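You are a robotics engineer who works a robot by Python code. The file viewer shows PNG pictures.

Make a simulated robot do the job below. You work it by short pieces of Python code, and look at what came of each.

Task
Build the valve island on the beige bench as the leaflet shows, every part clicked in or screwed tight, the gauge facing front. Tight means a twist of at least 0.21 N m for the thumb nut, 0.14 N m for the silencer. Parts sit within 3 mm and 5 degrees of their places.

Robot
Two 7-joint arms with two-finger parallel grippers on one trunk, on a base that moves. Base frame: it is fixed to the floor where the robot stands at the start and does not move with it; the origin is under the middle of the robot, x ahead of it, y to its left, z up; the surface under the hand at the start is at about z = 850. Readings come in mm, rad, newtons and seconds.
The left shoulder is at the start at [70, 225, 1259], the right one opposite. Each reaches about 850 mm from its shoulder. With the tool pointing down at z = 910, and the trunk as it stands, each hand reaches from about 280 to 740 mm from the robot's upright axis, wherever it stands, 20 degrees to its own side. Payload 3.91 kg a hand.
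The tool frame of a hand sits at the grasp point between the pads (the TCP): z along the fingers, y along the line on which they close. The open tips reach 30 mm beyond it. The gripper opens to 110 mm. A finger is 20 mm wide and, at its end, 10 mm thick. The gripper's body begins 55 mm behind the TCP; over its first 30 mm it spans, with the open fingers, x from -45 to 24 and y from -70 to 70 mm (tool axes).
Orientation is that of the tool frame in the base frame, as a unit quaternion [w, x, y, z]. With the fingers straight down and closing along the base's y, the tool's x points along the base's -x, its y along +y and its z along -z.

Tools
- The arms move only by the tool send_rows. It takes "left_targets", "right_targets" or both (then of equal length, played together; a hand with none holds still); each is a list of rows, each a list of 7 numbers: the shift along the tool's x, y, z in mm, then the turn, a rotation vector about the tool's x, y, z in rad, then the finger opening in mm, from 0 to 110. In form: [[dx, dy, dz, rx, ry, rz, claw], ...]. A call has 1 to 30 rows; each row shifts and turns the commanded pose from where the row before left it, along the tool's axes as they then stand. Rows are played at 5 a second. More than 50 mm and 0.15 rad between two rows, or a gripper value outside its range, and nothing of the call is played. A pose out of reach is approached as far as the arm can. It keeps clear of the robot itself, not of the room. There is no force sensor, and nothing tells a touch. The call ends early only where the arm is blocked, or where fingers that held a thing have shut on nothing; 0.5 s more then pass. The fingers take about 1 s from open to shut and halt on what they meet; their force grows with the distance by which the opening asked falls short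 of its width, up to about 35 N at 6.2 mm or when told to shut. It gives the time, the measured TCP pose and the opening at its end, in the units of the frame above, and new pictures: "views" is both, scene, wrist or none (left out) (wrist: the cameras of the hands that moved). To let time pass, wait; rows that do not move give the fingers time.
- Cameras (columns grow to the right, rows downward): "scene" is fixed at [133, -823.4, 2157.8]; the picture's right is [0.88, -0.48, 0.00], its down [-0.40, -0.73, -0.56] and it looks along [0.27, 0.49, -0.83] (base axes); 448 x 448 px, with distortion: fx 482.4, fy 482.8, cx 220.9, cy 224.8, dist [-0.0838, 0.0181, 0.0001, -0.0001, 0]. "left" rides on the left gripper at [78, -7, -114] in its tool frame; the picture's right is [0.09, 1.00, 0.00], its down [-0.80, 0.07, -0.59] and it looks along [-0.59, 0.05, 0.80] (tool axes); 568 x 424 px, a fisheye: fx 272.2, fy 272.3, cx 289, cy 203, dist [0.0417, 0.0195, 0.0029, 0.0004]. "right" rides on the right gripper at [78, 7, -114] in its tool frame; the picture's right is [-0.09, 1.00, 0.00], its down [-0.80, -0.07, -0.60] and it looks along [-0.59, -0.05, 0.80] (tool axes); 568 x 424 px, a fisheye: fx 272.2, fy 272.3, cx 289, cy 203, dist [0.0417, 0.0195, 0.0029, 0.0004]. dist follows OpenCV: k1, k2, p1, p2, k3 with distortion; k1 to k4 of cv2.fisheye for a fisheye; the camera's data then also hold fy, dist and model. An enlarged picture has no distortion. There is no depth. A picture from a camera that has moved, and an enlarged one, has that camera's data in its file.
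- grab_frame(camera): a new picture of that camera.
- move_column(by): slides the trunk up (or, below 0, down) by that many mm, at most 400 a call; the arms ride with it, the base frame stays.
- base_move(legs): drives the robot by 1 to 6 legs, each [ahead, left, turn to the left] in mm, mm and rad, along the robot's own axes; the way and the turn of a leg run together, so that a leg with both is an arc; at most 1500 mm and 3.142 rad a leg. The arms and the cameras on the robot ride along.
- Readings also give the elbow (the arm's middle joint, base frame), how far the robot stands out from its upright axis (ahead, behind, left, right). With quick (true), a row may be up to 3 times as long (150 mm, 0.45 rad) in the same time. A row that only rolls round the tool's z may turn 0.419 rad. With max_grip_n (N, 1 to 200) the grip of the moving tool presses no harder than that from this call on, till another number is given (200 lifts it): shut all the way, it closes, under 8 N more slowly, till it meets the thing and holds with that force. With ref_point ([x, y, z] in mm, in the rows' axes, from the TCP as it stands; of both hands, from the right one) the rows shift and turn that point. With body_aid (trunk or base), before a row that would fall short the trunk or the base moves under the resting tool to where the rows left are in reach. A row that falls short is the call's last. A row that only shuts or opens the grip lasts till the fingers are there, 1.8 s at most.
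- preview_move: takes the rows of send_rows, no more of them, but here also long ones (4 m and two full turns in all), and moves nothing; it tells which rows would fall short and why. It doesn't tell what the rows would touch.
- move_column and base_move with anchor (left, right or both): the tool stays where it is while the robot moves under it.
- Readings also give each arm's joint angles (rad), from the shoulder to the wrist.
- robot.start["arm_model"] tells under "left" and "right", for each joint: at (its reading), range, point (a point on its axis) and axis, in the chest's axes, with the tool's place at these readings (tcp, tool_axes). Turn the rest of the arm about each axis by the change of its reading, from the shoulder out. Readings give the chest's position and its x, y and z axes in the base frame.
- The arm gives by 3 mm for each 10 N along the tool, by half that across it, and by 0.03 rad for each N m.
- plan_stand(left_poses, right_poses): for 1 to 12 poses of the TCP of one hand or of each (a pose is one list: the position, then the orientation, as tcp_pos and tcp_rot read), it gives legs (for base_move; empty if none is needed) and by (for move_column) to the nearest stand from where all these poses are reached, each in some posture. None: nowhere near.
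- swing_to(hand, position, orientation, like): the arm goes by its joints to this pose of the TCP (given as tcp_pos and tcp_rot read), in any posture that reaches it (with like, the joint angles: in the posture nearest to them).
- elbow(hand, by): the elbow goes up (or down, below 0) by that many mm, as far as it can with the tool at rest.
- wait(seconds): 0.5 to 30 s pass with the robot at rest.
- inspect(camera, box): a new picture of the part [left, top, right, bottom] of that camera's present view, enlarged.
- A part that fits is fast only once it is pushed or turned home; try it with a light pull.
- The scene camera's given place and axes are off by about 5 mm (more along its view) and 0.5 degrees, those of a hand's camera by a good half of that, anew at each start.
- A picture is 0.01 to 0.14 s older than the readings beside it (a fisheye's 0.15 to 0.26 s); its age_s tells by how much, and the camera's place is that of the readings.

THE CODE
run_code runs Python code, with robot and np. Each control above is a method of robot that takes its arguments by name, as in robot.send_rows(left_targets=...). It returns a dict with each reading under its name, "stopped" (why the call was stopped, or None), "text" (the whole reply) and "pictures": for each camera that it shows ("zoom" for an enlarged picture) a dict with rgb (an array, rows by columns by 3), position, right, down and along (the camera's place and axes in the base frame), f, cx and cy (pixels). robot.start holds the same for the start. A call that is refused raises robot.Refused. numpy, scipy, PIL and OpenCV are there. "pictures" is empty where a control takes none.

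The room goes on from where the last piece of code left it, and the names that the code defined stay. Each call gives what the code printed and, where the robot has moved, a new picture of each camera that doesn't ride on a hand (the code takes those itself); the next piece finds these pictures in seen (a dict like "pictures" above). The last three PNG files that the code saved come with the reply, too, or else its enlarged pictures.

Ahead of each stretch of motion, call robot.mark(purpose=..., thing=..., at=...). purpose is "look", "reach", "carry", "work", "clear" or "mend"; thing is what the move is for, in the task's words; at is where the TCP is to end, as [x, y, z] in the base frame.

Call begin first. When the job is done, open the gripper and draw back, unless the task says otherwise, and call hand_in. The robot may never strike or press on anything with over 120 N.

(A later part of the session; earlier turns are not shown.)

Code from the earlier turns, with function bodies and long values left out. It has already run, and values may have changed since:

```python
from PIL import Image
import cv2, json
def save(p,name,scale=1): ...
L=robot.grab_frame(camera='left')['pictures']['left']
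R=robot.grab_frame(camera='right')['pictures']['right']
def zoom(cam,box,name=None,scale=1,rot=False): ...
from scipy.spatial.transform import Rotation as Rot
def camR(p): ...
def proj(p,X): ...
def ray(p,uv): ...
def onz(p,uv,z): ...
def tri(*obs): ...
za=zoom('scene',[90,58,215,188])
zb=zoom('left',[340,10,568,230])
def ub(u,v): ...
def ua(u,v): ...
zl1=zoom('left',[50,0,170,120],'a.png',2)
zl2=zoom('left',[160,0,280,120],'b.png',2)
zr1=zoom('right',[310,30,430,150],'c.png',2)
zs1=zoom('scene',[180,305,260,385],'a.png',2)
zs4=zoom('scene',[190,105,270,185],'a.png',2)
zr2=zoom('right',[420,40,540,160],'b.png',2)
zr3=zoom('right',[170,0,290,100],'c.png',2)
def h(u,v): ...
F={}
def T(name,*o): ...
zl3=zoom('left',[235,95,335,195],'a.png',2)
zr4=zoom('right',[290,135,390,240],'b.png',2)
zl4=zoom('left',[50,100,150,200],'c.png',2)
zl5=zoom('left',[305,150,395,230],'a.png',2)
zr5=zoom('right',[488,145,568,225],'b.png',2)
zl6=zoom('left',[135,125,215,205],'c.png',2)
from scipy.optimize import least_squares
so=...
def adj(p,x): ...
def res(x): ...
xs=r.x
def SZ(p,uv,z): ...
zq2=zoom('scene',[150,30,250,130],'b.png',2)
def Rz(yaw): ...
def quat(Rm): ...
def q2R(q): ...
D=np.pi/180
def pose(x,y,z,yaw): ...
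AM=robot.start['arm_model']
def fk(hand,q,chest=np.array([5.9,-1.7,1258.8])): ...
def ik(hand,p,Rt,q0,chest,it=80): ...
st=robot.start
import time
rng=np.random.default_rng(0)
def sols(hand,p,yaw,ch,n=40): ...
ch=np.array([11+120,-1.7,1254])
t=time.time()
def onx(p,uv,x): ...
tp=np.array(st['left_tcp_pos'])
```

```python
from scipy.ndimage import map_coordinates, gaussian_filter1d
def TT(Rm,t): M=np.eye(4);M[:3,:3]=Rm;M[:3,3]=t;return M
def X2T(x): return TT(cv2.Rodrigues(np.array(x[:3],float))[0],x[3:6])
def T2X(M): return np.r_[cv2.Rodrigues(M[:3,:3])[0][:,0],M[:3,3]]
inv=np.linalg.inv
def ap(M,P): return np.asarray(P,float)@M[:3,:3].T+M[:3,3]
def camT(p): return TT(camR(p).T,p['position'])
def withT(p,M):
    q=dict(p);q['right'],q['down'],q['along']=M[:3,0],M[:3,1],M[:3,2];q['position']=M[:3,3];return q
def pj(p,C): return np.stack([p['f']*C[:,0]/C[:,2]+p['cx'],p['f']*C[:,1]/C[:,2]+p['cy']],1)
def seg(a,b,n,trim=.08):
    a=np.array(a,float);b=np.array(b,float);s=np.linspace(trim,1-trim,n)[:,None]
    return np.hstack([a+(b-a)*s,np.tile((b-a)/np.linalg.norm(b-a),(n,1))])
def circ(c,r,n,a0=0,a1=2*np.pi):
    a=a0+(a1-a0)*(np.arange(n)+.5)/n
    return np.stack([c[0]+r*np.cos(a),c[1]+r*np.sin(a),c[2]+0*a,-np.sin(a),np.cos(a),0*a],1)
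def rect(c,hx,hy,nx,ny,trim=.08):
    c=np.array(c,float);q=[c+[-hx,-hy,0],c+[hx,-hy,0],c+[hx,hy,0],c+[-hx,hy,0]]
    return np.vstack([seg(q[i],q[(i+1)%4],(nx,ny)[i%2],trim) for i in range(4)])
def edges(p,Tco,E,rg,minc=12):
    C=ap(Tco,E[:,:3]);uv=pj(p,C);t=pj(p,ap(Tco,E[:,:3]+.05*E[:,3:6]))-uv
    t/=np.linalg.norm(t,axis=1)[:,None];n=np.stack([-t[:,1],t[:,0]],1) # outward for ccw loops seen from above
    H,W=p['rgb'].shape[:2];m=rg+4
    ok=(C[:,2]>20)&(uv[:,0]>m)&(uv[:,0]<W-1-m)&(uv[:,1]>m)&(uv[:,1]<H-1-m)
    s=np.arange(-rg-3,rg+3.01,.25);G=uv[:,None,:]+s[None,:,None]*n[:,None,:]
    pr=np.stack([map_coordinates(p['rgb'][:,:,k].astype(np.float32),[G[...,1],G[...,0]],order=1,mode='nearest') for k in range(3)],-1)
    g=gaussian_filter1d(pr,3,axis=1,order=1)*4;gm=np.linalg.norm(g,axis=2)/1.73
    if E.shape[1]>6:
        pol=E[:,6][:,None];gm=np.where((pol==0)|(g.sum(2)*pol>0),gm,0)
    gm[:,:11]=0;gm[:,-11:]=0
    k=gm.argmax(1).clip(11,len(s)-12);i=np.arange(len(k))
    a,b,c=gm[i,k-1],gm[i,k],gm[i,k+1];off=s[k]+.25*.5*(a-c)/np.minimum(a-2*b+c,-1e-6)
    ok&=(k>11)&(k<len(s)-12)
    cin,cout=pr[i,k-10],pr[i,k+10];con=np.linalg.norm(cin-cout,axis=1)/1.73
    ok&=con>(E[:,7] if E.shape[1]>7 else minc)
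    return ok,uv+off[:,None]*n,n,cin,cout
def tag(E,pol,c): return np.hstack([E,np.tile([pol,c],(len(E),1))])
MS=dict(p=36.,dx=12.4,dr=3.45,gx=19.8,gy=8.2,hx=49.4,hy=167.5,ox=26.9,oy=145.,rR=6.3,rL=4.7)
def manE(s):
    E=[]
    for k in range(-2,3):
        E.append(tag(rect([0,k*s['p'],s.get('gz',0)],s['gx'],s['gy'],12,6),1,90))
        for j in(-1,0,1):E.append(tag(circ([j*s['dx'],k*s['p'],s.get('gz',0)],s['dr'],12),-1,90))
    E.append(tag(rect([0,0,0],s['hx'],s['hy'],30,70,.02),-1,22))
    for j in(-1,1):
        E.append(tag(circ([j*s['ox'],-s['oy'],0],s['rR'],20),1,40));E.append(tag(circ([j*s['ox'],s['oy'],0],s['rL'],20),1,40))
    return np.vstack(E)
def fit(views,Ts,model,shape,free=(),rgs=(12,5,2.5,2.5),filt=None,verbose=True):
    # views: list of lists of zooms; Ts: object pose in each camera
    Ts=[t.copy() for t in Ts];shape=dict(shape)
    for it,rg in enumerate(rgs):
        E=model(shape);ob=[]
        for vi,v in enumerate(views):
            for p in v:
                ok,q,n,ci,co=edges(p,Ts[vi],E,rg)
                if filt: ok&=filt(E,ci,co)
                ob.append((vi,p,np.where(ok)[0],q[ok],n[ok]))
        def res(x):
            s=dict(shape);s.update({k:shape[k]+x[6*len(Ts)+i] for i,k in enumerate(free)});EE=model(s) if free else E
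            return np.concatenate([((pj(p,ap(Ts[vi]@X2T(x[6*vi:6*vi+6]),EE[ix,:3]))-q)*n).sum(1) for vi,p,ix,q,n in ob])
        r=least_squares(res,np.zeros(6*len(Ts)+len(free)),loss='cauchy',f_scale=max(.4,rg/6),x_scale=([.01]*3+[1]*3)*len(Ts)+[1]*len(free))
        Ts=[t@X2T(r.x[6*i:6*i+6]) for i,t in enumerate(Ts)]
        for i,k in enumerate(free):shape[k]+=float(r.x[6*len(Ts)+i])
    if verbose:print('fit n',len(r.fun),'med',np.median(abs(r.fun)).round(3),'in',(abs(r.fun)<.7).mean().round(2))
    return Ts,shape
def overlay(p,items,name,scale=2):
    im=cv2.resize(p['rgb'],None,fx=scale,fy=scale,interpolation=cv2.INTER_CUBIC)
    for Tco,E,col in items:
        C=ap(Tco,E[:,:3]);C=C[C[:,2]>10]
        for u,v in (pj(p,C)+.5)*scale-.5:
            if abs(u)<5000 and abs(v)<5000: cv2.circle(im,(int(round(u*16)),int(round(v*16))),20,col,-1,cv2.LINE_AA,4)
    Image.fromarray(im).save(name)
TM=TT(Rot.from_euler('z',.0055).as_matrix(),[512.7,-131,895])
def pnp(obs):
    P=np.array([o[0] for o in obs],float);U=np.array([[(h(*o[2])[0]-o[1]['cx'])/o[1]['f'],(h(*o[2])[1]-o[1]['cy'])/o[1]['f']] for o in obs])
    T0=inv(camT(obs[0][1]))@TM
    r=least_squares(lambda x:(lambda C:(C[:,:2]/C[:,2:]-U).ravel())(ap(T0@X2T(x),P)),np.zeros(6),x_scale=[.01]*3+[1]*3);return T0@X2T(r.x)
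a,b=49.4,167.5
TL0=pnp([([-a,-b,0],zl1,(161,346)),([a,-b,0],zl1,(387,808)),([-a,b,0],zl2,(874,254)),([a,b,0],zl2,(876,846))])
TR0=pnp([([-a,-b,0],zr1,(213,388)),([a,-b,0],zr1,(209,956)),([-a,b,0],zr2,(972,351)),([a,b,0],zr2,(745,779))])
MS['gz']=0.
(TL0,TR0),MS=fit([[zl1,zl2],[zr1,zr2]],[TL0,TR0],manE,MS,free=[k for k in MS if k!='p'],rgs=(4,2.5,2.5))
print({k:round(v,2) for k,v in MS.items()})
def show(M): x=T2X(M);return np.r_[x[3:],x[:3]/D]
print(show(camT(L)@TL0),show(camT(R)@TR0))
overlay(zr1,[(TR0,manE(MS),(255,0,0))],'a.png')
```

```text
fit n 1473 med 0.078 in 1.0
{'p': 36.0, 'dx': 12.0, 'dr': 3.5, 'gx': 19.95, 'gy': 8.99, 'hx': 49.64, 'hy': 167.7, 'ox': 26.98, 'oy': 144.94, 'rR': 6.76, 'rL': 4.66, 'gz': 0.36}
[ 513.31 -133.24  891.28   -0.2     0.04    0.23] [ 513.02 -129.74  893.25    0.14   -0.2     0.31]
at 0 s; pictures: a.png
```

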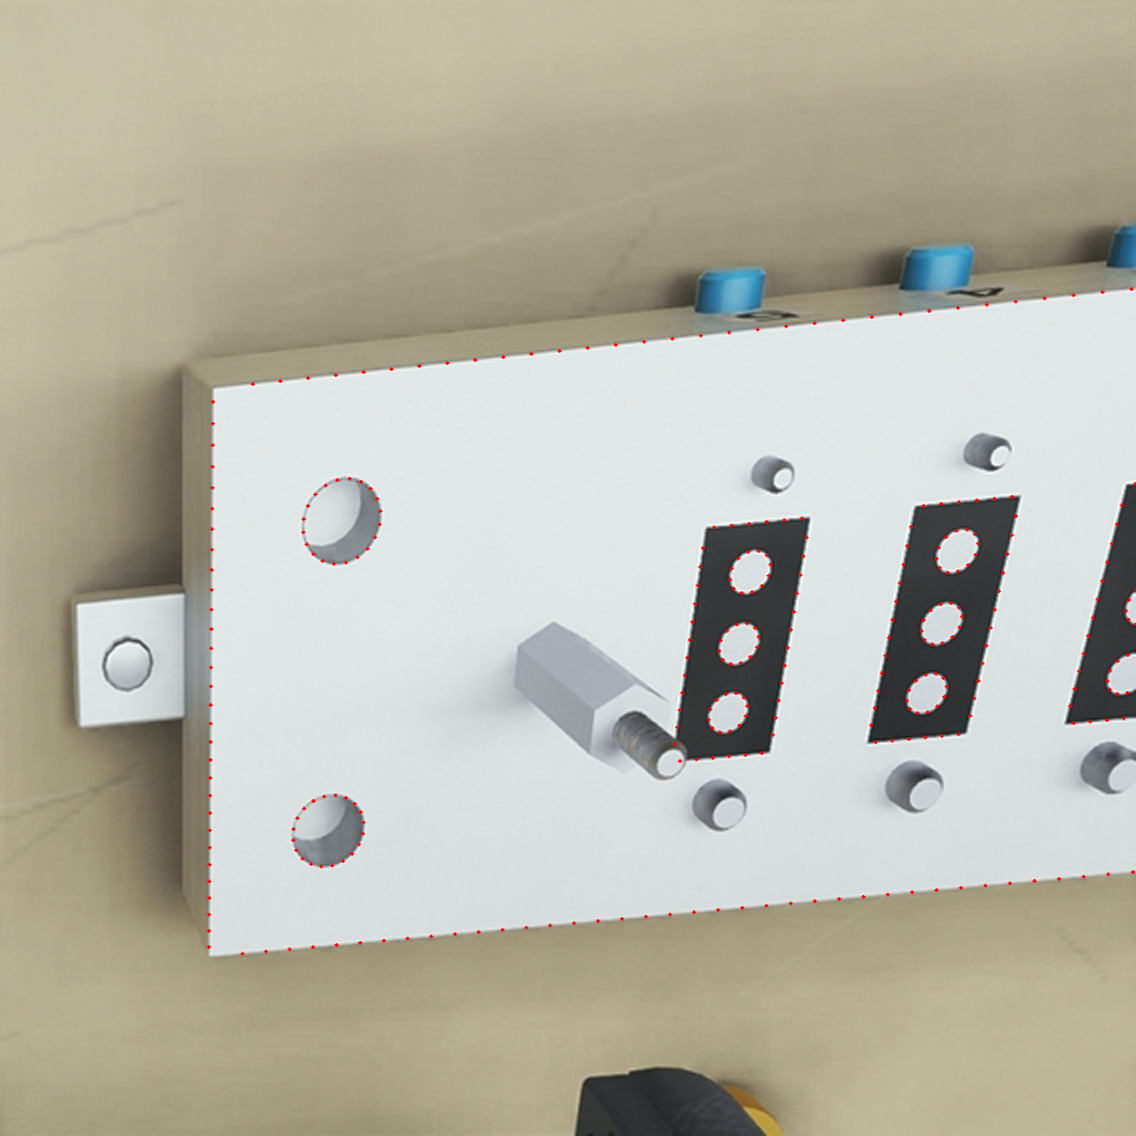

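```python
TM=TT(Rot.from_euler('z',.27*D).as_matrix(),[513.1,-131.3,892.3])
CL0=TM@inv(TL0);CR0=TM@inv(TR0)
def fix0(p):
    if np.allclose(p['position'],L['position'],atol=3):return withT(p,CL0)
    if np.allclose(p['position'],R['position'],atol=3):return withT(p,CR0)
    return adj(p,xs)
def T(name,*o):
    X,e=tri(*[(fix0(p),h(*uv)) for p,uv in o]);F[name]=X;print(name,X,ap(inv(TM),X),np.round(e[0],2));return X
T('cFR',(zl1,(161,346)),(zr1,(213,388)));T('cBR',(zl1,(387,808)),(zr1,(209,956)))
T('g5',(zl1,(656,635)),(zr1,(739,644)))
T('stR',(zl1,(296,628)),(zr1,(670,763)));T('stL',(zl2,(456,573)),(zr2,(839,663)))
T('hexR',(zl1,(358,590)),(zr1,(637,683)))
T('hFR',(zl1,(314,476)),(zr1,(342,520)));T('hBR',(zl1,(427,724)),(zr1,(328,830)))
T('pf5',(zl1,(588,500)),(zr1,(783,476)));T('pb5',(zl1,(680,756)),(zr1,(728,811)))
T('o_dot',(zl3,(300,475)),(zr5,(316,441)));T('o_c1',(zl3,(236,385)),(zr5,(292,392)));T('o_c2',(zl3,(739,510)),(zr5,(616,417)));T('o_c3',(zl3,(699,641)),(zr5,(547,502)));T('o_c4',(zl3,(208,520)),(zr5,(232,478)));T('o_b1',(zl3,(264,279)),(zr5,(141,307)));T('o_k2',(zl3,(873,542)),(zr5,(686,422)))
T('g_dot',(zl4,(504,447)),(zr4,(698,438)));T('g_c1',(zl4,(192,391)),(zr4,(279,430)));T('g_c2',(zl4,(538,398)),(zr4,(775,364)));T('g_c3',(zl4,(580,493)),(zr4,(774,484)));T('g_c4',(zl4,(246,486)),(zr4,(289,547)))
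T('k_c1',(zl4,(545,908)),(zr4,(256,1052)));T('k_c2',(zl4,(770,849)),(zr4,(626,926)));T('k_c3',(zl4,(821,910)),(zr4,(661,1000)));T('k_b2',(zl4,(806,818)),(zr4,(612,867)))
T('bar_h1',(zl5,(223,729)),(zr5,(416,827)));T('bar_c1',(zl5,(156,670)),(zr5,(387,799)));T('bar_c2',(zl5,(134,771)),(zr5,(345,859)));T('bar_b1',(zl5,(151,639)),(zr5,(360,779)))
T('foot',(zl5,(752,191)),(zr5,(902,467)))
def res(x): return np.concatenate([(proj(adj(p,x),F[n])[0]-h(*uv))*2 for n,p,uv in so]+[x[:3]/0.009,x[3:]/6])
r=least_squares(res,np.zeros(6),x_scale=[.01]*3+[5]*3);xs=r.x;print(xs[:3]*57.3,xs[3:],r.fun)
print('bar h2',SZ(zs4,(350,123),F['bar_h1'][2]))
print('blue1',[SZ(zs4,uv,F['o_dot'][2]) for uv in [(288,239),(245,231),(301,210),(410,359),(353,382)]])
print('nut A',SZ(zs1,(127,113),866),'nut B',onz(fix0(zl4),h(968,386),866))
print('blue2',onz(fix0(zl6),h(249,600),F['o_dot'][2]-1),onz(fix0(zl6),h(520,585),F['o_dot'][2]-1))
T('sil',(zs1,(716,492)),(zr3,(275,348)));T('block',(zs1,(835,594)),(zr3,(286,556)))
LP=[tri((fix0(za),ua(*a)),(fix0(zb),ub(*b)))[0] for a,b in[((625,845),(940,362)),((82,508),(300,590)),((309,117),(110,220))]]
nL=np.cross(LP[1]-LP[0],LP[2]-LP[0]);nL/=np.linalg.norm(nL);print(LP,nL)
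def onL(p,uv): d=ray(p,uv);return p['position']+d*((LP[0]-p['position'])@nL)/(d@nL)
print('top edge',onL(fix0(zb),ub(0,163)),onL(fix0(zb),ub(747,10)),'right edge',onL(fix0(zb),ub(952,365)),onL(fix0(zb),ub(873,146)))
```

```text
cFR [ 464.29 -299.12  892.01] [ -49.6  -167.59   -0.29] 0.01
cBR [ 563.43 -298.59  892.05] [  49.54 -167.52   -0.25] 0.16
g5 [ 513.53 -203.2   892.75] [  0.09 -71.9    0.45] 0.0
stR [ 513.62 -237.19  959.35] [   0.03 -105.89   67.05] 0.04
stL [512.46 -25.21 959.33] [ -0.14 106.09  67.03] 0.15
hexR [ 506.6  -236.97  939.26] [  -7.   -105.63   46.96] 0.05
hFR [ 486.68 -276.22  892.16] [ -27.1  -144.79   -0.14] 0.04
hBR [ 540.59 -276.05  892.1 ] [  26.8  -144.88   -0.2 ] 0.07
pf5 [ 485.26 -203.31  900.21] [-28.18 -71.88   7.91] 0.1
pb5 [ 541.17 -203.08  900.11] [ 27.73 -71.92   7.81] 0.12
o_dot [645.68  53.8  898.93] [133.45 184.48   6.63] 0.04
o_c1 [633.64  44.16 897.3 ] [121.37 174.89   5.  ] 0.1
o_c2 [646.28 118.52 897.27] [134.36 249.19   4.97] 0.17
o_c3 [667.01 114.8  898.23] [155.07 245.37   5.93] 0.05
o_c4 [654.05  40.39 898.35] [141.76 171.02   6.05] 0.02
o_b1 [632.87  44.11 853.08] [120.6  174.85 -39.22] 0.14
o_k2 [651.16 139.51 893.56] [139.33 270.16   1.26] 0.23
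g_dot [ 643.73 -267.95  898.89] [ 129.99 -137.26    6.59] 0.07
g_c1 [ 637.18 -331.83  897.92] [ 123.13 -201.11    5.62] 0.06
g_c2 [ 632.39 -256.77  897.63] [ 118.7  -126.03    5.33] 0.23
g_c3 [ 653.32 -255.67  898.52] [ 139.63 -125.03    6.22] 0.04
g_c4 [ 658.4  -330.99  898.16] [ 144.36 -200.37    5.86] 0.03
k_c1 [ 791.19 -339.43  870.39] [ 277.1  -209.43  -21.91] 0.22
k_c2 [ 765.71 -269.13  870.2 ] [ 251.95 -139.02  -22.1 ] 0.14
k_c3 [ 785.   -261.75  870.27] [ 271.28 -131.73  -22.03] 0.02
k_b2 [ 765.29 -268.88  853.32] [ 251.54 -138.77  -38.98] 0.03
bar_h1 [797.11 184.42 862.37] [285.49 314.37 -29.93] 0.01
bar_c1 [786.02 171.14 862.13] [274.34 301.15 -30.17] 0.02
bar_c2 [807.46 170.55 862.42] [295.78 300.46 -29.88] 0.1
bar_b1 [785.79 171.06 853.24] [274.12 301.07 -39.06] 0.01
foot [692.53 250.54 855.7 ] [181.23 380.99 -36.6 ] 0.03
[ 0.45 -0.36 -0.25] [-4.1  -3.43  3.62] [-0.09  0.08 -0.82  1.91  0.44  0.99  1.8  -0.12 -0.94  0.32 -0.32  1.56  0.81  1.64 -0.2  -0.86  2.7  -0.62 -2.37  1.2  -0.41 -0.74 -0.8  -4.18
  0.28 -1.25  0.87 -0.69 -0.48 -0.68 -0.57  0.6 ]
bar h2 [805.62 396.55 862.37]
blue1 [array([741.97, 323.72, 898.93]), array([731.23, 333.86, 898.93]), array([752.25, 333.59, 898.93]), array([750.61, 256.22, 898.93]), array([729.33, 256.09, 898.93])]
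nut A [ 328.85 -287.92  866.  ] nut B [ 632.25 -179.89  866.  ]
blue2 [ 716.13 -150.18  897.93] [ 710.26 -110.63  897.93]
sil [ 399.61 -466.75  923.46] [-115.07 -334.91   31.16] 0.12
block [ 422.66 -489.41  876.13] [ -92.12 -357.68  -16.17] 0.02
[array([515.63, 185.35, 863.48]), array([358.06, 555.43, 860.05]), array([ 517.78,  519.18, 1086.83])] [ 0.79  0.33 -0.51]
top edge [ 530.    535.52 1116.77] [ 642.04  266.12 1115.08] right edge [514.73 177.22 856.7 ] [ 610.51  215.02 1031.93]
at 0 s; pictures: none, as the robot has not moved
```

```python
ZT=853.2
ch=np.array([11,-1.7,1254]);q0=np.array(st['right_joint angles'])
for tgt in[(560,-330,1060),(520,-380,1060),(480,-400,1060),(600,-300,1040)]:
  for like in([2.2,.4,-2.5,1.6,-.8,.5,.8],[1.8,.7,-2.,1.6,-1.2,.3,.8]):
    q1,ep,er=ik('right',np.array(tgt,float),Rz(110*D),like,ch)
    P=np.array([fk('right',q0+(q1-q0)*s,ch)[0] for s in np.linspace(0,1,11)])
    d=(P[-1]-P[0]);d/=np.linalg.norm(d)
    print(tgt,q1,round(ep,1),np.linalg.norm(np.cross(P-P[0],d),axis=1).max().round(),P[:,2].min().round(),P[5])
print(robot.preview_move(right_targets=[[-130,60,250,0,0,-110*D,60]])['text'])
```

```text
(560, -330, 1060) [ 2.26  0.62 -2.56  1.44 -1.11  0.61  0.34] 0.0 203.0 959.0 [ 435.71 -419.45  979.97]
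(560, -330, 1060) [ 2.05  0.75 -2.16  1.35 -1.41  0.39  0.18] 0.0 221.0 971.0 [ 419.21 -478.93 1004.02]
(520, -380, 1060) [ 2.34  0.82 -2.56  1.54 -1.22  0.51  0.21] 0.0 199.0 973.0 [ 414.11 -452.5   999.16]
(520, -380, 1060) [ 2.12  0.94 -2.18  1.48 -1.46  0.33  0.11] 0.0 212.0 987.0 [ 398.52 -501.94 1025.76]
(480, -400, 1060) [ 2.43  0.99 -2.55  1.67 -1.31  0.41  0.17] 0.0 175.0 989.0 [ 394.24 -472.54 1018.72]
(480, -400, 1060) [ 2.27  1.07 -2.31  1.64 -1.45  0.31  0.12] 0.0 187.0 999.0 [ 383.31 -502.04 1036.68]
(600, -300, 1040) [ 2.14  0.46 -2.56  1.27 -1.03  0.69  0.39] 0.0 218.0 924.0 [ 444.46 -410.03  949.92]
(600, -300, 1040) [ 1.96  0.57 -2.18  1.16 -1.35  0.45  0.18] 0.0 232.0 935.0 [ 430.57 -471.01  971.38]
right hand would fall short: row 1 (row 1: joint 1, 2 at its end (1 is at the shoulder); short by 89.0 mm and 0.576 rad; another posture of the arm reaches the last pose; with body_aid the robot looks for a place from which the rows are in reach)
at 0 s; pictures: scene
```

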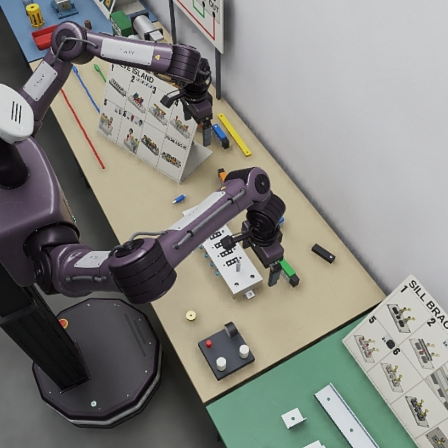

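```python
def brief(r,hand=None):
    for hd in([hand] if hand else['left','right']):
        Rm=q2R(r[hd+'_tcp_rot'])@np.diag([-1.,1,-1]);e=Rot.from_matrix(Rm).as_euler('zxy',degrees=True)
        print(hd,np.array(r[hd+'_tcp_pos']),'yaw,tx,ty',e,'gap',r[hd+'_finger_gap'],'q',np.array(r[hd+'_joint angles']),'el',np.array(r[hd+'_elbow']))
    print('t',r['time_s'],'stopped',r['stopped'],'chest',np.array(r['chest position']))
robot.mark(purpose='reach',thing='black blanking plate',at=[788,-300,887])
for tgt in[(560,-330,1060),(540,-350,1050),(520,-380,1050),(490,-400,1050),(470,-420,1050),(450,-450,1050)]:
    q1,ep,er=ik('right',np.array(tgt,float),Rz(110*D),[2.1,.6,-2.3,1.6,-1.,.5,.5],ch)
    try:
        r=robot.swing_to(hand='right',position=list(tgt),orientation=quat(Rz(110*D)),like=[float(v) for v in q1]);print(tgt,r['text']);break
    except robot.Refused as e: print(tgt,e)
```

```text
(560, -330, 1060) time_s: 6.5
left_tcp_pos: [558.4, 91.1, 1189.8]
left_tcp_rot: [0.0, 0.001, 1.0, 0.001]
left_finger_gap: 110.0
left_joint angles: [2.271, 0.166, -2.128, 1.218, -1.463, 0.778, 2.466]
left_elbow: [306.0, 258.2, 1441.9]
right_tcp_pos: [559.2, -329.8, 1060.6]
right_tcp_rot: [0.001, 0.82, -0.573, -0.003]
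right_finger_gap: 110.0
right_joint angles: [2.204, 0.668, -2.429, 1.414, -1.22, 0.545, 0.279]
right_elbow: [277.1, -402.4, 1391.0]
trunk travel left (down, up): [-754.0, 186.0]
robot x, y, heading: [0.4, -2.6, 0.001]
stands out: [629.0, 265.0, 336.0, 482.0]
chest position: [6.3, -1.5, 1258.5]
chest axes: [[1.0, 0.0, -0.0048], [0.0, 1.0, 0.0011], [0.0048, -0.0011, 1.0]]
at 6 s; pictures: scene
```

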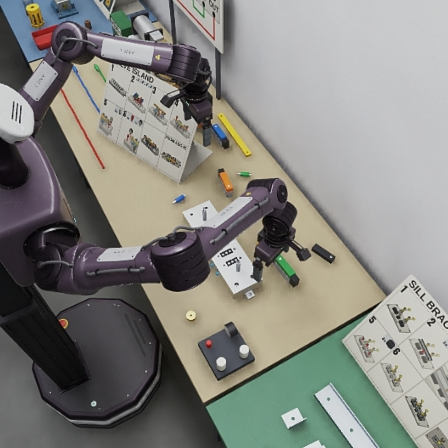

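```python
LOG={'left':[],'right':[]}
COR={'left':np.eye(4),'right':np.eye(4)}   # true cam = given cam @ COR
def tcpT(r,hand): return TT(q2R(r[hand+'_tcp_rot']),r[hand+'_tcp_pos'])
LOG['left'].append(dict(G=camT(L),Tcm=TL0,tcp=tcpT(st,'left')));LOG['right'].append(dict(G=camT(R),Tcm=TR0,tcp=tcpT(st,'right')))
def zoomat(cam,p,P,pad=6,mn=90,name=None):
    uv=proj(p,P);H,W=p['rgb'].shape[:2]
    lo=np.maximum(uv.min(0)-pad,0);hi=np.minimum(uv.max(0)+pad,[W,H])
    if (hi-lo).min()<8: return None
    c=(lo+hi)/2;s=min(max((hi-lo).max(),mn),H)/2
    c=np.clip(c,[s,s],[W-s,H-s])
    return zoom(cam,[c[0]-s,c[1]-s,c[0]+s,c[1]+s],name,2)
def boxP(x0,x1,y0,y1,z0=0,z1=0): return np.array([[x,y,z] for x in(x0,x1) for y in(y0,y1) for z in(z0,z1)],float)
def mfilt(E,ci,co):
    br=np.where((E[:,6]>0)[:,None],co,ci)
    return (br.min(1)>120)&(np.ptp(br,axis=1)<32)
def look(hand,man=True,name=None,model=None,rgs=(16,8,4,2.5,2.5),log=True):
    r=robot.grab_frame(camera=hand);p=r['pictures'][hand];G=camT(p);C=G@COR[hand]
    o=dict(G=G,C=C,p=withT(p,C),tcp=tcpT(r,hand),r=r,hand=hand)
    if man:
        zs=[zoomat(hand,o['p'],ap(TM,boxP(-50,50,y,y+84))) for y in(-168,-84,0,84)];zs=[z for z in zs if z is not None]
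        (Tcm,),_=fit([zs],[inv(C)@TM],model or manE,MS,rgs=rgs,filt=mfilt)
        o.update(Tcm=Tcm,zs=zs,Cm=TM@inv(Tcm));print('manifold seen at',show(C@Tcm))
        if log: LOG[hand].append(o)
    if name: save(p,name,2)
    return o
o=look('right',name='a.png')
print(show(inv(o['tcp'])@o['G']),show(inv(LOG['right'][0]['tcp'])@LOG['right'][0]['G']))
def sheet(o,name,model=None):
    ims=[]
    for z in o['zs']:
        overlay(z,[(o['Tcm'],(model or manE)(MS),(255,0,0))],'t.jpg',1);ims.append(np.array(Image.open('t.jpg')))
    while len(ims)<4: ims.append(ims[0]*0)
    Image.fromarray(np.vstack([np.hstack(ims[:2]),np.hstack(ims[2:4])])).save(name)
sheet(o,'b.png')
ol=look('left');print(show(inv(ol['tcp'])@ol['G']))
```

```text
Traceback (most recent call last):
  File "code20", line 27, in <module>
    o=look('right',name='a.png')
  File "code20", line 19, in look
    o=dict(G=G,C=C,p=withT(p,C),tcp=tcpT(r,hand),r=r,hand=hand)
                                    ~~~~^^^^^^^^
  File "code20", line 4, in tcpT
    def tcpT(r,hand): return TT(q2R(r[hand+'_tcp_rot']),r[hand+'_tcp_pos'])
                                    ~^^^^^^^^^^^^^^^^^
KeyError: 'right_tcp_rot'
at 6 s; pictures: none, as the robot has not moved
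```

```python
LAST=r
def look(hand,man=True,name=None,model=None,rgs=(16,8,4,2.5,2.5),log=True):
    p=robot.grab_frame(camera=hand)['pictures'][hand];G=camT(p);C=G@COR[hand]
    o=dict(G=G,C=C,p=withT(p,C),tcp=tcpT(LAST,hand),r=LAST,hand=hand)
    if man:
        zs=[zoomat(hand,o['p'],ap(TM,boxP(-50,50,y,y+84))) for y in(-168,-84,0,84)];zs=[z for z in zs if z is not None]
        (Tcm,),_=fit([zs],[inv(C)@TM],model or manE,MS,rgs=rgs,filt=mfilt)
        o.update(Tcm=Tcm,zs=zs,Cm=TM@inv(Tcm));print('manifold seen at',show(C@Tcm))
        if log: LOG[hand].append(o)
    if name: save(p,name,2)
    return o
o=look('right',name='a.png')
print(show(inv(o['tcp'])@o['G']),show(inv(LOG['right'][0]['tcp'])@LOG['right'][0]['G']))
def sheet(o,name,model=None):
    ims=[]
    for z in o['zs']:
        overlay(z,[(o['Tcm'],(model or manE)(MS),(255,0,0))],'t.jpg',1);ims.append(np.array(Image.open('t.jpg')))
    while len(ims)<4: ims.append(ims[0]*0)
    Image.fromarray(np.vstack([np.hstack(ims[:2]),np.hstack(ims[2:4])])).save(name)
sheet(o,'b.png')
print([z['along'] for z in o['zs']])
ol=look('left');print(show(inv(ol['tcp'])@ol['G']))
```

```text
fit n 423 med 0.176 in 1.0
manifold seen at [ 512.76 -131.85  893.81    0.22    0.04    0.35]
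[  78.1     6.85 -112.76  -27.44  -30.2    91.46] [  77.63    8.4  -113.74  -27.72  -30.15   91.58]
[array([-0.16,  0.58, -0.8 ]), array([-0.16,  0.58, -0.8 ]), array([-0.16,  0.58, -0.8 ]), array([-0.16,  0.58, -0.8 ])]
fit n 1247 med 0.15 in 1.0
manifold seen at [ 513.26 -133.23  891.35   -0.19    0.03    0.25]
[  79.48   -8.23 -114.02  -29.36  -26.87   81.77]
at 6 s; pictures: a.png, b.png
```

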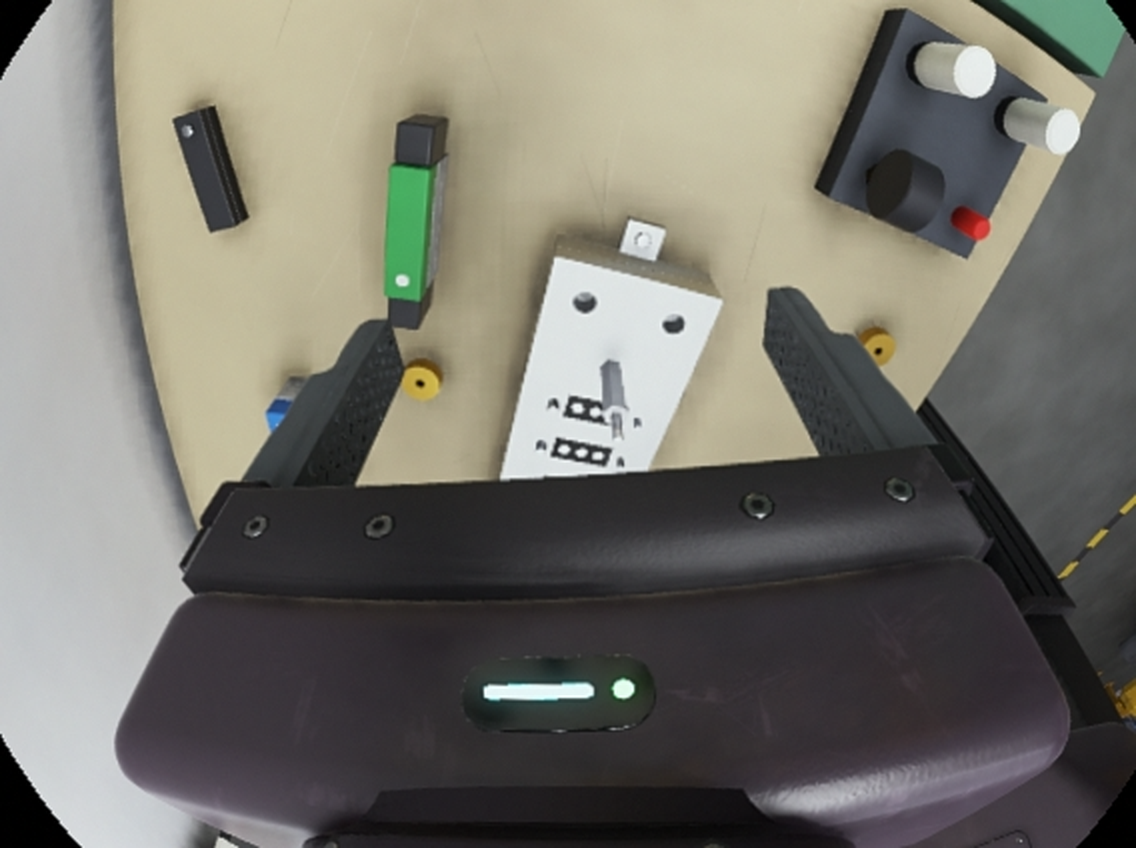

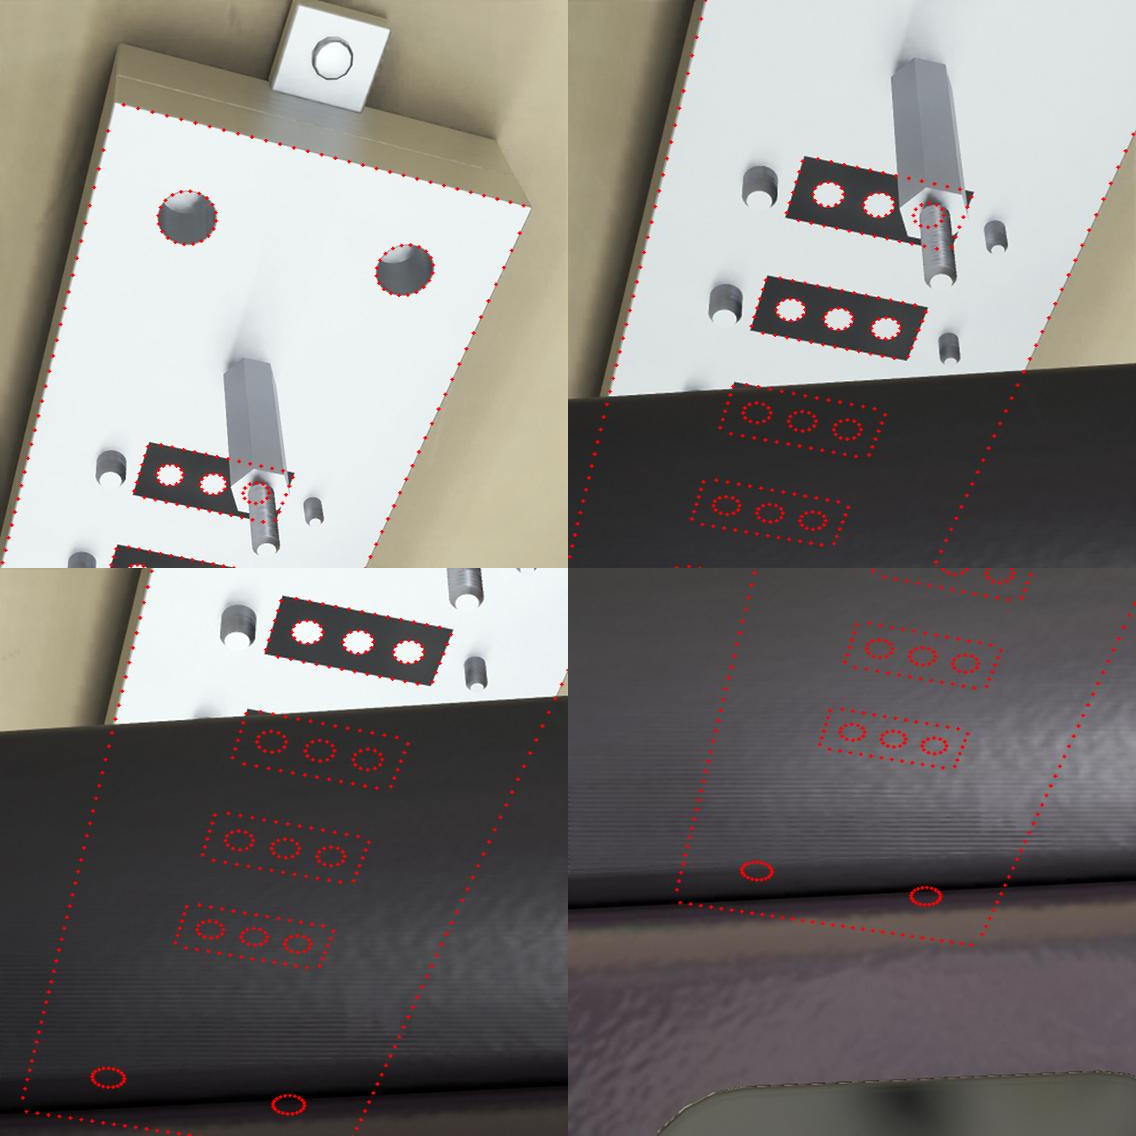

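```python
o1=o
zk1=zoomat('right',o['p'],boxP(760,815,-342,-258,853,872),name='a.png')
zg1=zoomat('right',o['p'],boxP(630,660,-355,-232,853,900),name='b.png')
zh1=zoomat('right',o['p'],boxP(305,425,-490,-370,853,935),pad=0,name='c.png')
znA1=zoomat('right',o['p'],boxP(315,345,-303,-273,853,866))
znB1=zoomat('right',o['p'],boxP(617,647,-195,-165,853,866))
zs5=zoom('scene',[255,180,325,250])
```

```text
at 6 s; pictures: a.png, b.png, c.png
```

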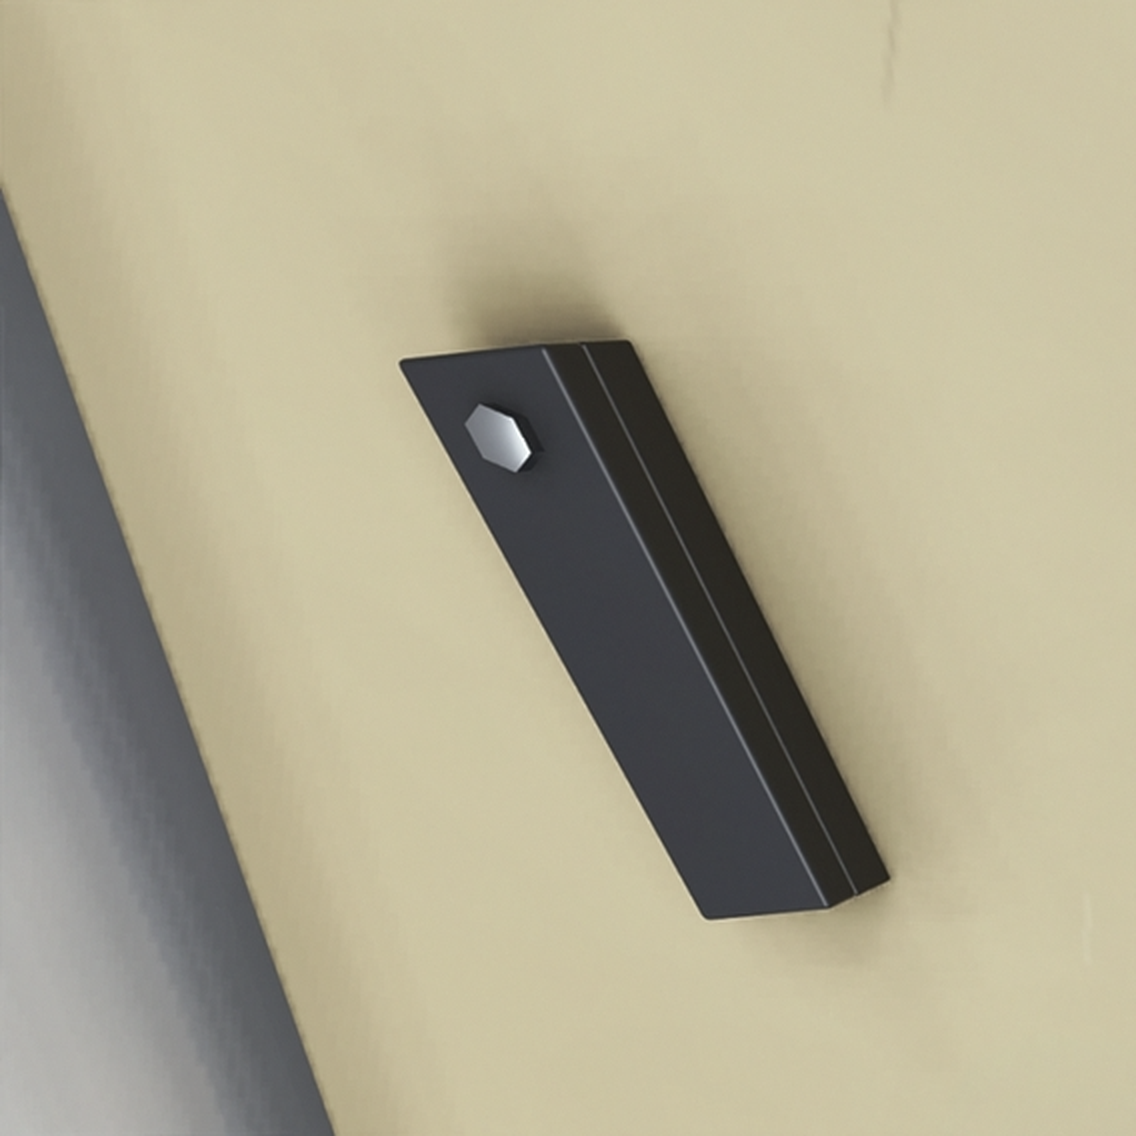

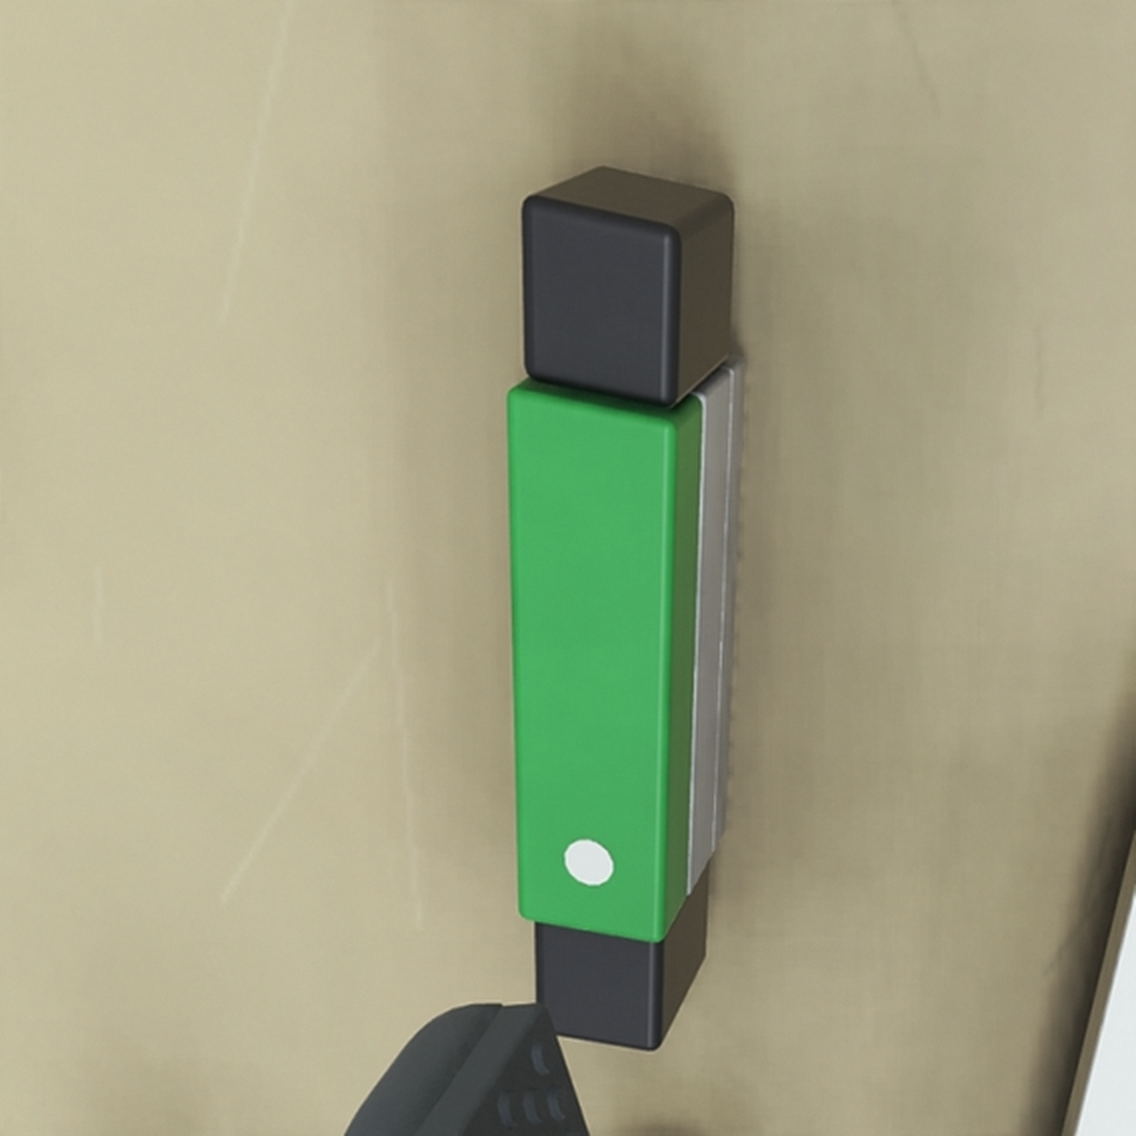

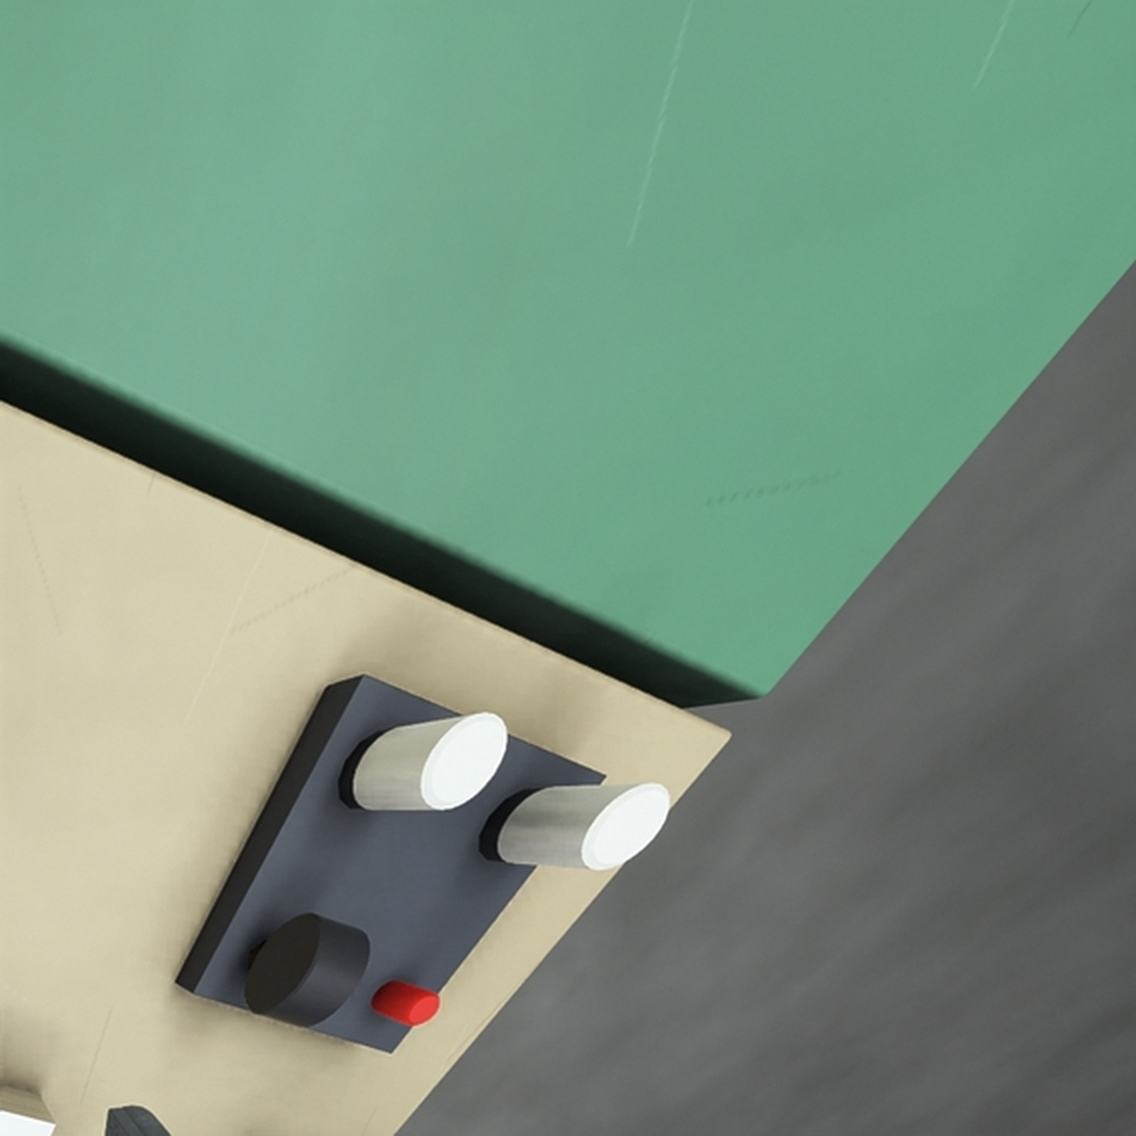

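```python
def box_sil(b,c,sel=None,step=1.5):
    lo,hi,r=np.array(b[0],float),np.array(b[1],float),b[2];E=[];keys=[]
    for a in range(3):
        i,j=[k for k in range(3) if k!=a]
        for si in(-1,1):
            for sj in(-1,1):
                e=np.zeros(3);e[i]=(hi[i]-r) if si>0 else(lo[i]+r);e[j]=(hi[j]-r) if sj>0 else(lo[j]+r)
                v=c-e;v[a]=0;v/=np.linalg.norm(v);fi,fj=v[i]*si>0,v[j]*sj>0
                if (sel is None and fi!=fj) or (sel is not None and (a,si,sj) in sel):
                    n=np.zeros(3);n[i]=abs(v[j])*si;n[j]=abs(v[i])*sj
                    p0=e+r*n;p1=p0.copy();p0[a]=lo[a]+r+.7;p1[a]=hi[a]-r-.7
                    E.append(seg(p0,p1,b[3][a],0));keys.append((a,si,sj))
    return np.vstack(E),keys
def hits(c,P,lo,hi,tmax=1.):
    d=P-c;d=np.where(abs(d)<1e-9,1e-9,d);t0=(np.array(lo)-c)/d;t1=(np.array(hi)-c)/d
    a=np.minimum(t0,t1).max(1);b=np.maximum(t0,t1).min(1);return (a<b)&(a<tmax)&(b>0)
MT={hd:inv(LOG[hd][0]['tcp'])@LOG[hd][0]['G'] for hd in LOG}  # camera in tool
MT['left'][:3,3]=[78,-7,-114];MT['right'][:3,3]=[78,7,-114]
def hand_hides(hand,Pc,gap,m=1.5):
    P=ap(MT[hand],Pc);c=MT[hand][:3,3];g=gap/2;o=hits(c,P,[-45,-75,-90],[24+m,75,-55+m])
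    for s in(-1,1):
        for t,z1,xx in((10,30,10),(15,1,10),(19,-37,13)):
            y=sorted([s*(g-m*.5),s*(g+t+m)]);o|=hits(c,P,[-xx-m,y[0],-56],[xx+m,y[1],z1+m],1.5)
    return o
def partE(kind,s,c,sel=None):
    B,extra=PARTS[kind](s);E=[];K=[];vis=[]
    for i,b in enumerate(B):
        e,k=box_sil(b,c,None if sel is None else sel[i]);v=np.ones(len(e),bool)
        for j,b2 in enumerate(B):
            if j!=i: v&=~hits(c,e[:,:3],np.array(b2[0])+.2,np.array(b2[1])-.2,1. if (b[4]=='col' and b2[4]=='coil') else 9)
        if b[4]=='col': v&=e[:,2]>b[0][2]+1.5
        if b[4]=='grey': v&=e[:,2]<b[1][2]-1
        if b[4]=='coil': v&=abs(e[:,0])>s['hx']+2
        E.append(e);K.append(k);vis.append(v)
    for e in extra:E.append(e);vis.append(np.ones(len(e),bool))
    return np.vstack(E),K,np.concatenate(vis)
def valve(s,two=False):
    B=[([-s['hx'],-s['hy'],s['z1']],[s['hx'],s['hy'],s['H']],s['r'],(50,16,10),'col'),([-s['gx'],-s['gy'],0],[s['gx'],s['gy'],s['z1']],.6,(30,10,14),'grey'),([s['hx'],-s['cy'],s['c0']],[s['cx'],s['cy'],s['c1']],s['cr'],(16,16,24),'coil')]
    if two:B.append(([-s['cx'],-s['cy'],s['c0']],[-s['hx'],s['cy'],s['c1']],s['cr'],(16,16,24),'coil'))
    return B,[circ([s['dx'],0,s['dz']],s['dr'],24)]
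PARTS=dict(v1=valve,v2=lambda s:valve(s,True),plate=lambda s:([([-s['hx'],-s['hy'],0],[s['hx'],s['hy'],s['H']],s['r'],(50,20,12),'p')],[]),
  bar=lambda s:([([-s['hx'],-s['hy'],0],[s['hx'],s['hy'],s['H']],0.01,(16,140,6),'p')],[circ([0,k*s['oy'],s['H']],s['hr'],24) for k in(-1,1)]))
SH=dict(v1=dict(hx=38.,hy=11.,gx=38.,gy=11.,z1=30.,H=45.5,r=1.2,cy=10.,c0=6.,c1=41.,cx=60.,cr=1.5,dx=-26.,dz=45.8,dr=3.5),plate=dict(hx=37.7,hy=10.7,H=17.,r=.5),bar=dict(hx=10.7,hy=119.7,H=9.,oy=106.,hr=4.))
SH['v2']=SH['v1']
def fitpart(kind,views,T0,dof=(2,3,4),free=(),rgs=(10,5,2.5,2.5),minc=25,prior=None,floor=True,name=None,mask=None):
    # views: (zoom, camera pose in the frame of T0, hand, gap)
    s=dict(SH[kind]);Tc=T0.copy();nd=len(dof)
    def Tof(x): y=np.zeros(6);y[list(dof)]=x[:nd];return Tc@X2T(y)
    for rg in rgs:
        ob=[]
        for p,C,hand,gap in views:
            Tco=inv(C)@Tc;E,K,v=partE(kind,s,inv(Tco)[:3,3]);ok,q,n,ci,co=edges(p,Tco,E,rg,minc);ok&=v
            if hand: ok&=~hand_hides(hand,ap(Tco,E[:,:3]),gap)
            if floor: ok&=E[:,2]>1.5
            if mask: ok&=mask(E)
            ob.append((p,inv(C),K,ok,q[ok],n[ok]))
        def res(x):
            ss=dict(s);ss.update({k:s[k]+x[nd+i] for i,k in enumerate(free)});Tn=Tof(x);out=[]
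            for p,Ci,K,ok,q,n in ob:
                Tco=Ci@Tn;E=partE(kind,ss,inv(Tco)[:3,3],K)[0];out.append(((pj(p,ap(Tco,E[ok,:3]))-q)*n).sum(1))
            if prior is not None: out.append(np.tile(T2X(inv(T0)@Tn)/prior/10,50))
            return np.concatenate(out)
        r=least_squares(res,np.zeros(nd+len(free)),loss='cauchy',f_scale=max(.5,rg/5),x_scale=[.01 if d<3 else 1 for d in dof]+[1]*len(free),max_nfev=15)
        Tc=Tof(r.x)
        for i,k in enumerate(free):s[k]+=float(r.x[nd+i])
    print(kind,'n',[int(o[3].sum()) for o in ob],'med',np.median(abs(r.fun)).round(2),'in',(abs(r.fun)<.8).mean().round(2),show(Tc),{k:round(s[k],2) for k in free})
    if name:
        p,Ci,K,ok,q,n=ob[-1];E=partE(kind,s,inv(Ci@Tc)[:3,3],K)[0];overlay(p,[(Ci@Tc,E[ok],(255,0,0)),(Ci@Tc,E[~ok],(255,255,0))],name)
    return Tc,s
def flat(x,y,yaw,z=ZT): return TT(Rot.from_euler('z',yaw*D).as_matrix(),[x,y,z])
OB={}
OB['green'],s=fitpart('v2',[(zl4,CL0,'left',110),(zr4,CR0,'right',110),(zg1,o1['Cm'],'right',110)],flat(645.3,-293.8,-86.3),free=('hx','hy','H','cy','c0','c1','cx','dx','dz','dr'),name='a.png')
OB['orange'],s2=fitpart('v1',[(zr5,CR0,'right',110),(zl3,CL0,'left',110)],flat(650.2,79.5,80.3),free=('hx','hy','H','cy','c0','c1','cx','dx','dz','dr'))
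OB['plate'],s3=fitpart('plate',[(zl4,CL0,'left',110),(zr4,CR0,'right',110),(zk1,o1['Cm'],'right',110)],flat(788,-300.6,-70),free=('hx','hy','H'),name='b.png')
```

```text
v2 n [237, 251, 220] med 0.19 in 0.9 [ 645.45 -293.94  853.2     0.      0.    -86.34] {'hx': 37.92, 'hy': 10.89, 'H': 45.37, 'cy': 9.79, 'c0': 1.16, 'c1': 41.28, 'cx': 59.81, 'dx': -25.98, 'dz': 45.81, 'dr': 3.55}
v1 n [188, 199] med 0.06 in 0.98 [650.2   79.38 853.2    0.     0.    80.05] {'hx': 37.96, 'hy': 10.9, 'H': 45.27, 'cy': 9.79, 'c0': 5.35, 'c1': 41.16, 'cx': 59.78, 'dx': -26.01, 'dz': 45.79, 'dr': 3.54}
plate n [92, 0, 112] med 0.14 in 1.0 [ 788.33 -300.94  853.2     0.      0.    -69.96] {'hx': 37.94, 'hy': 10.89, 'H': 17.21}
at 6 s; pictures: a.png, b.png
```

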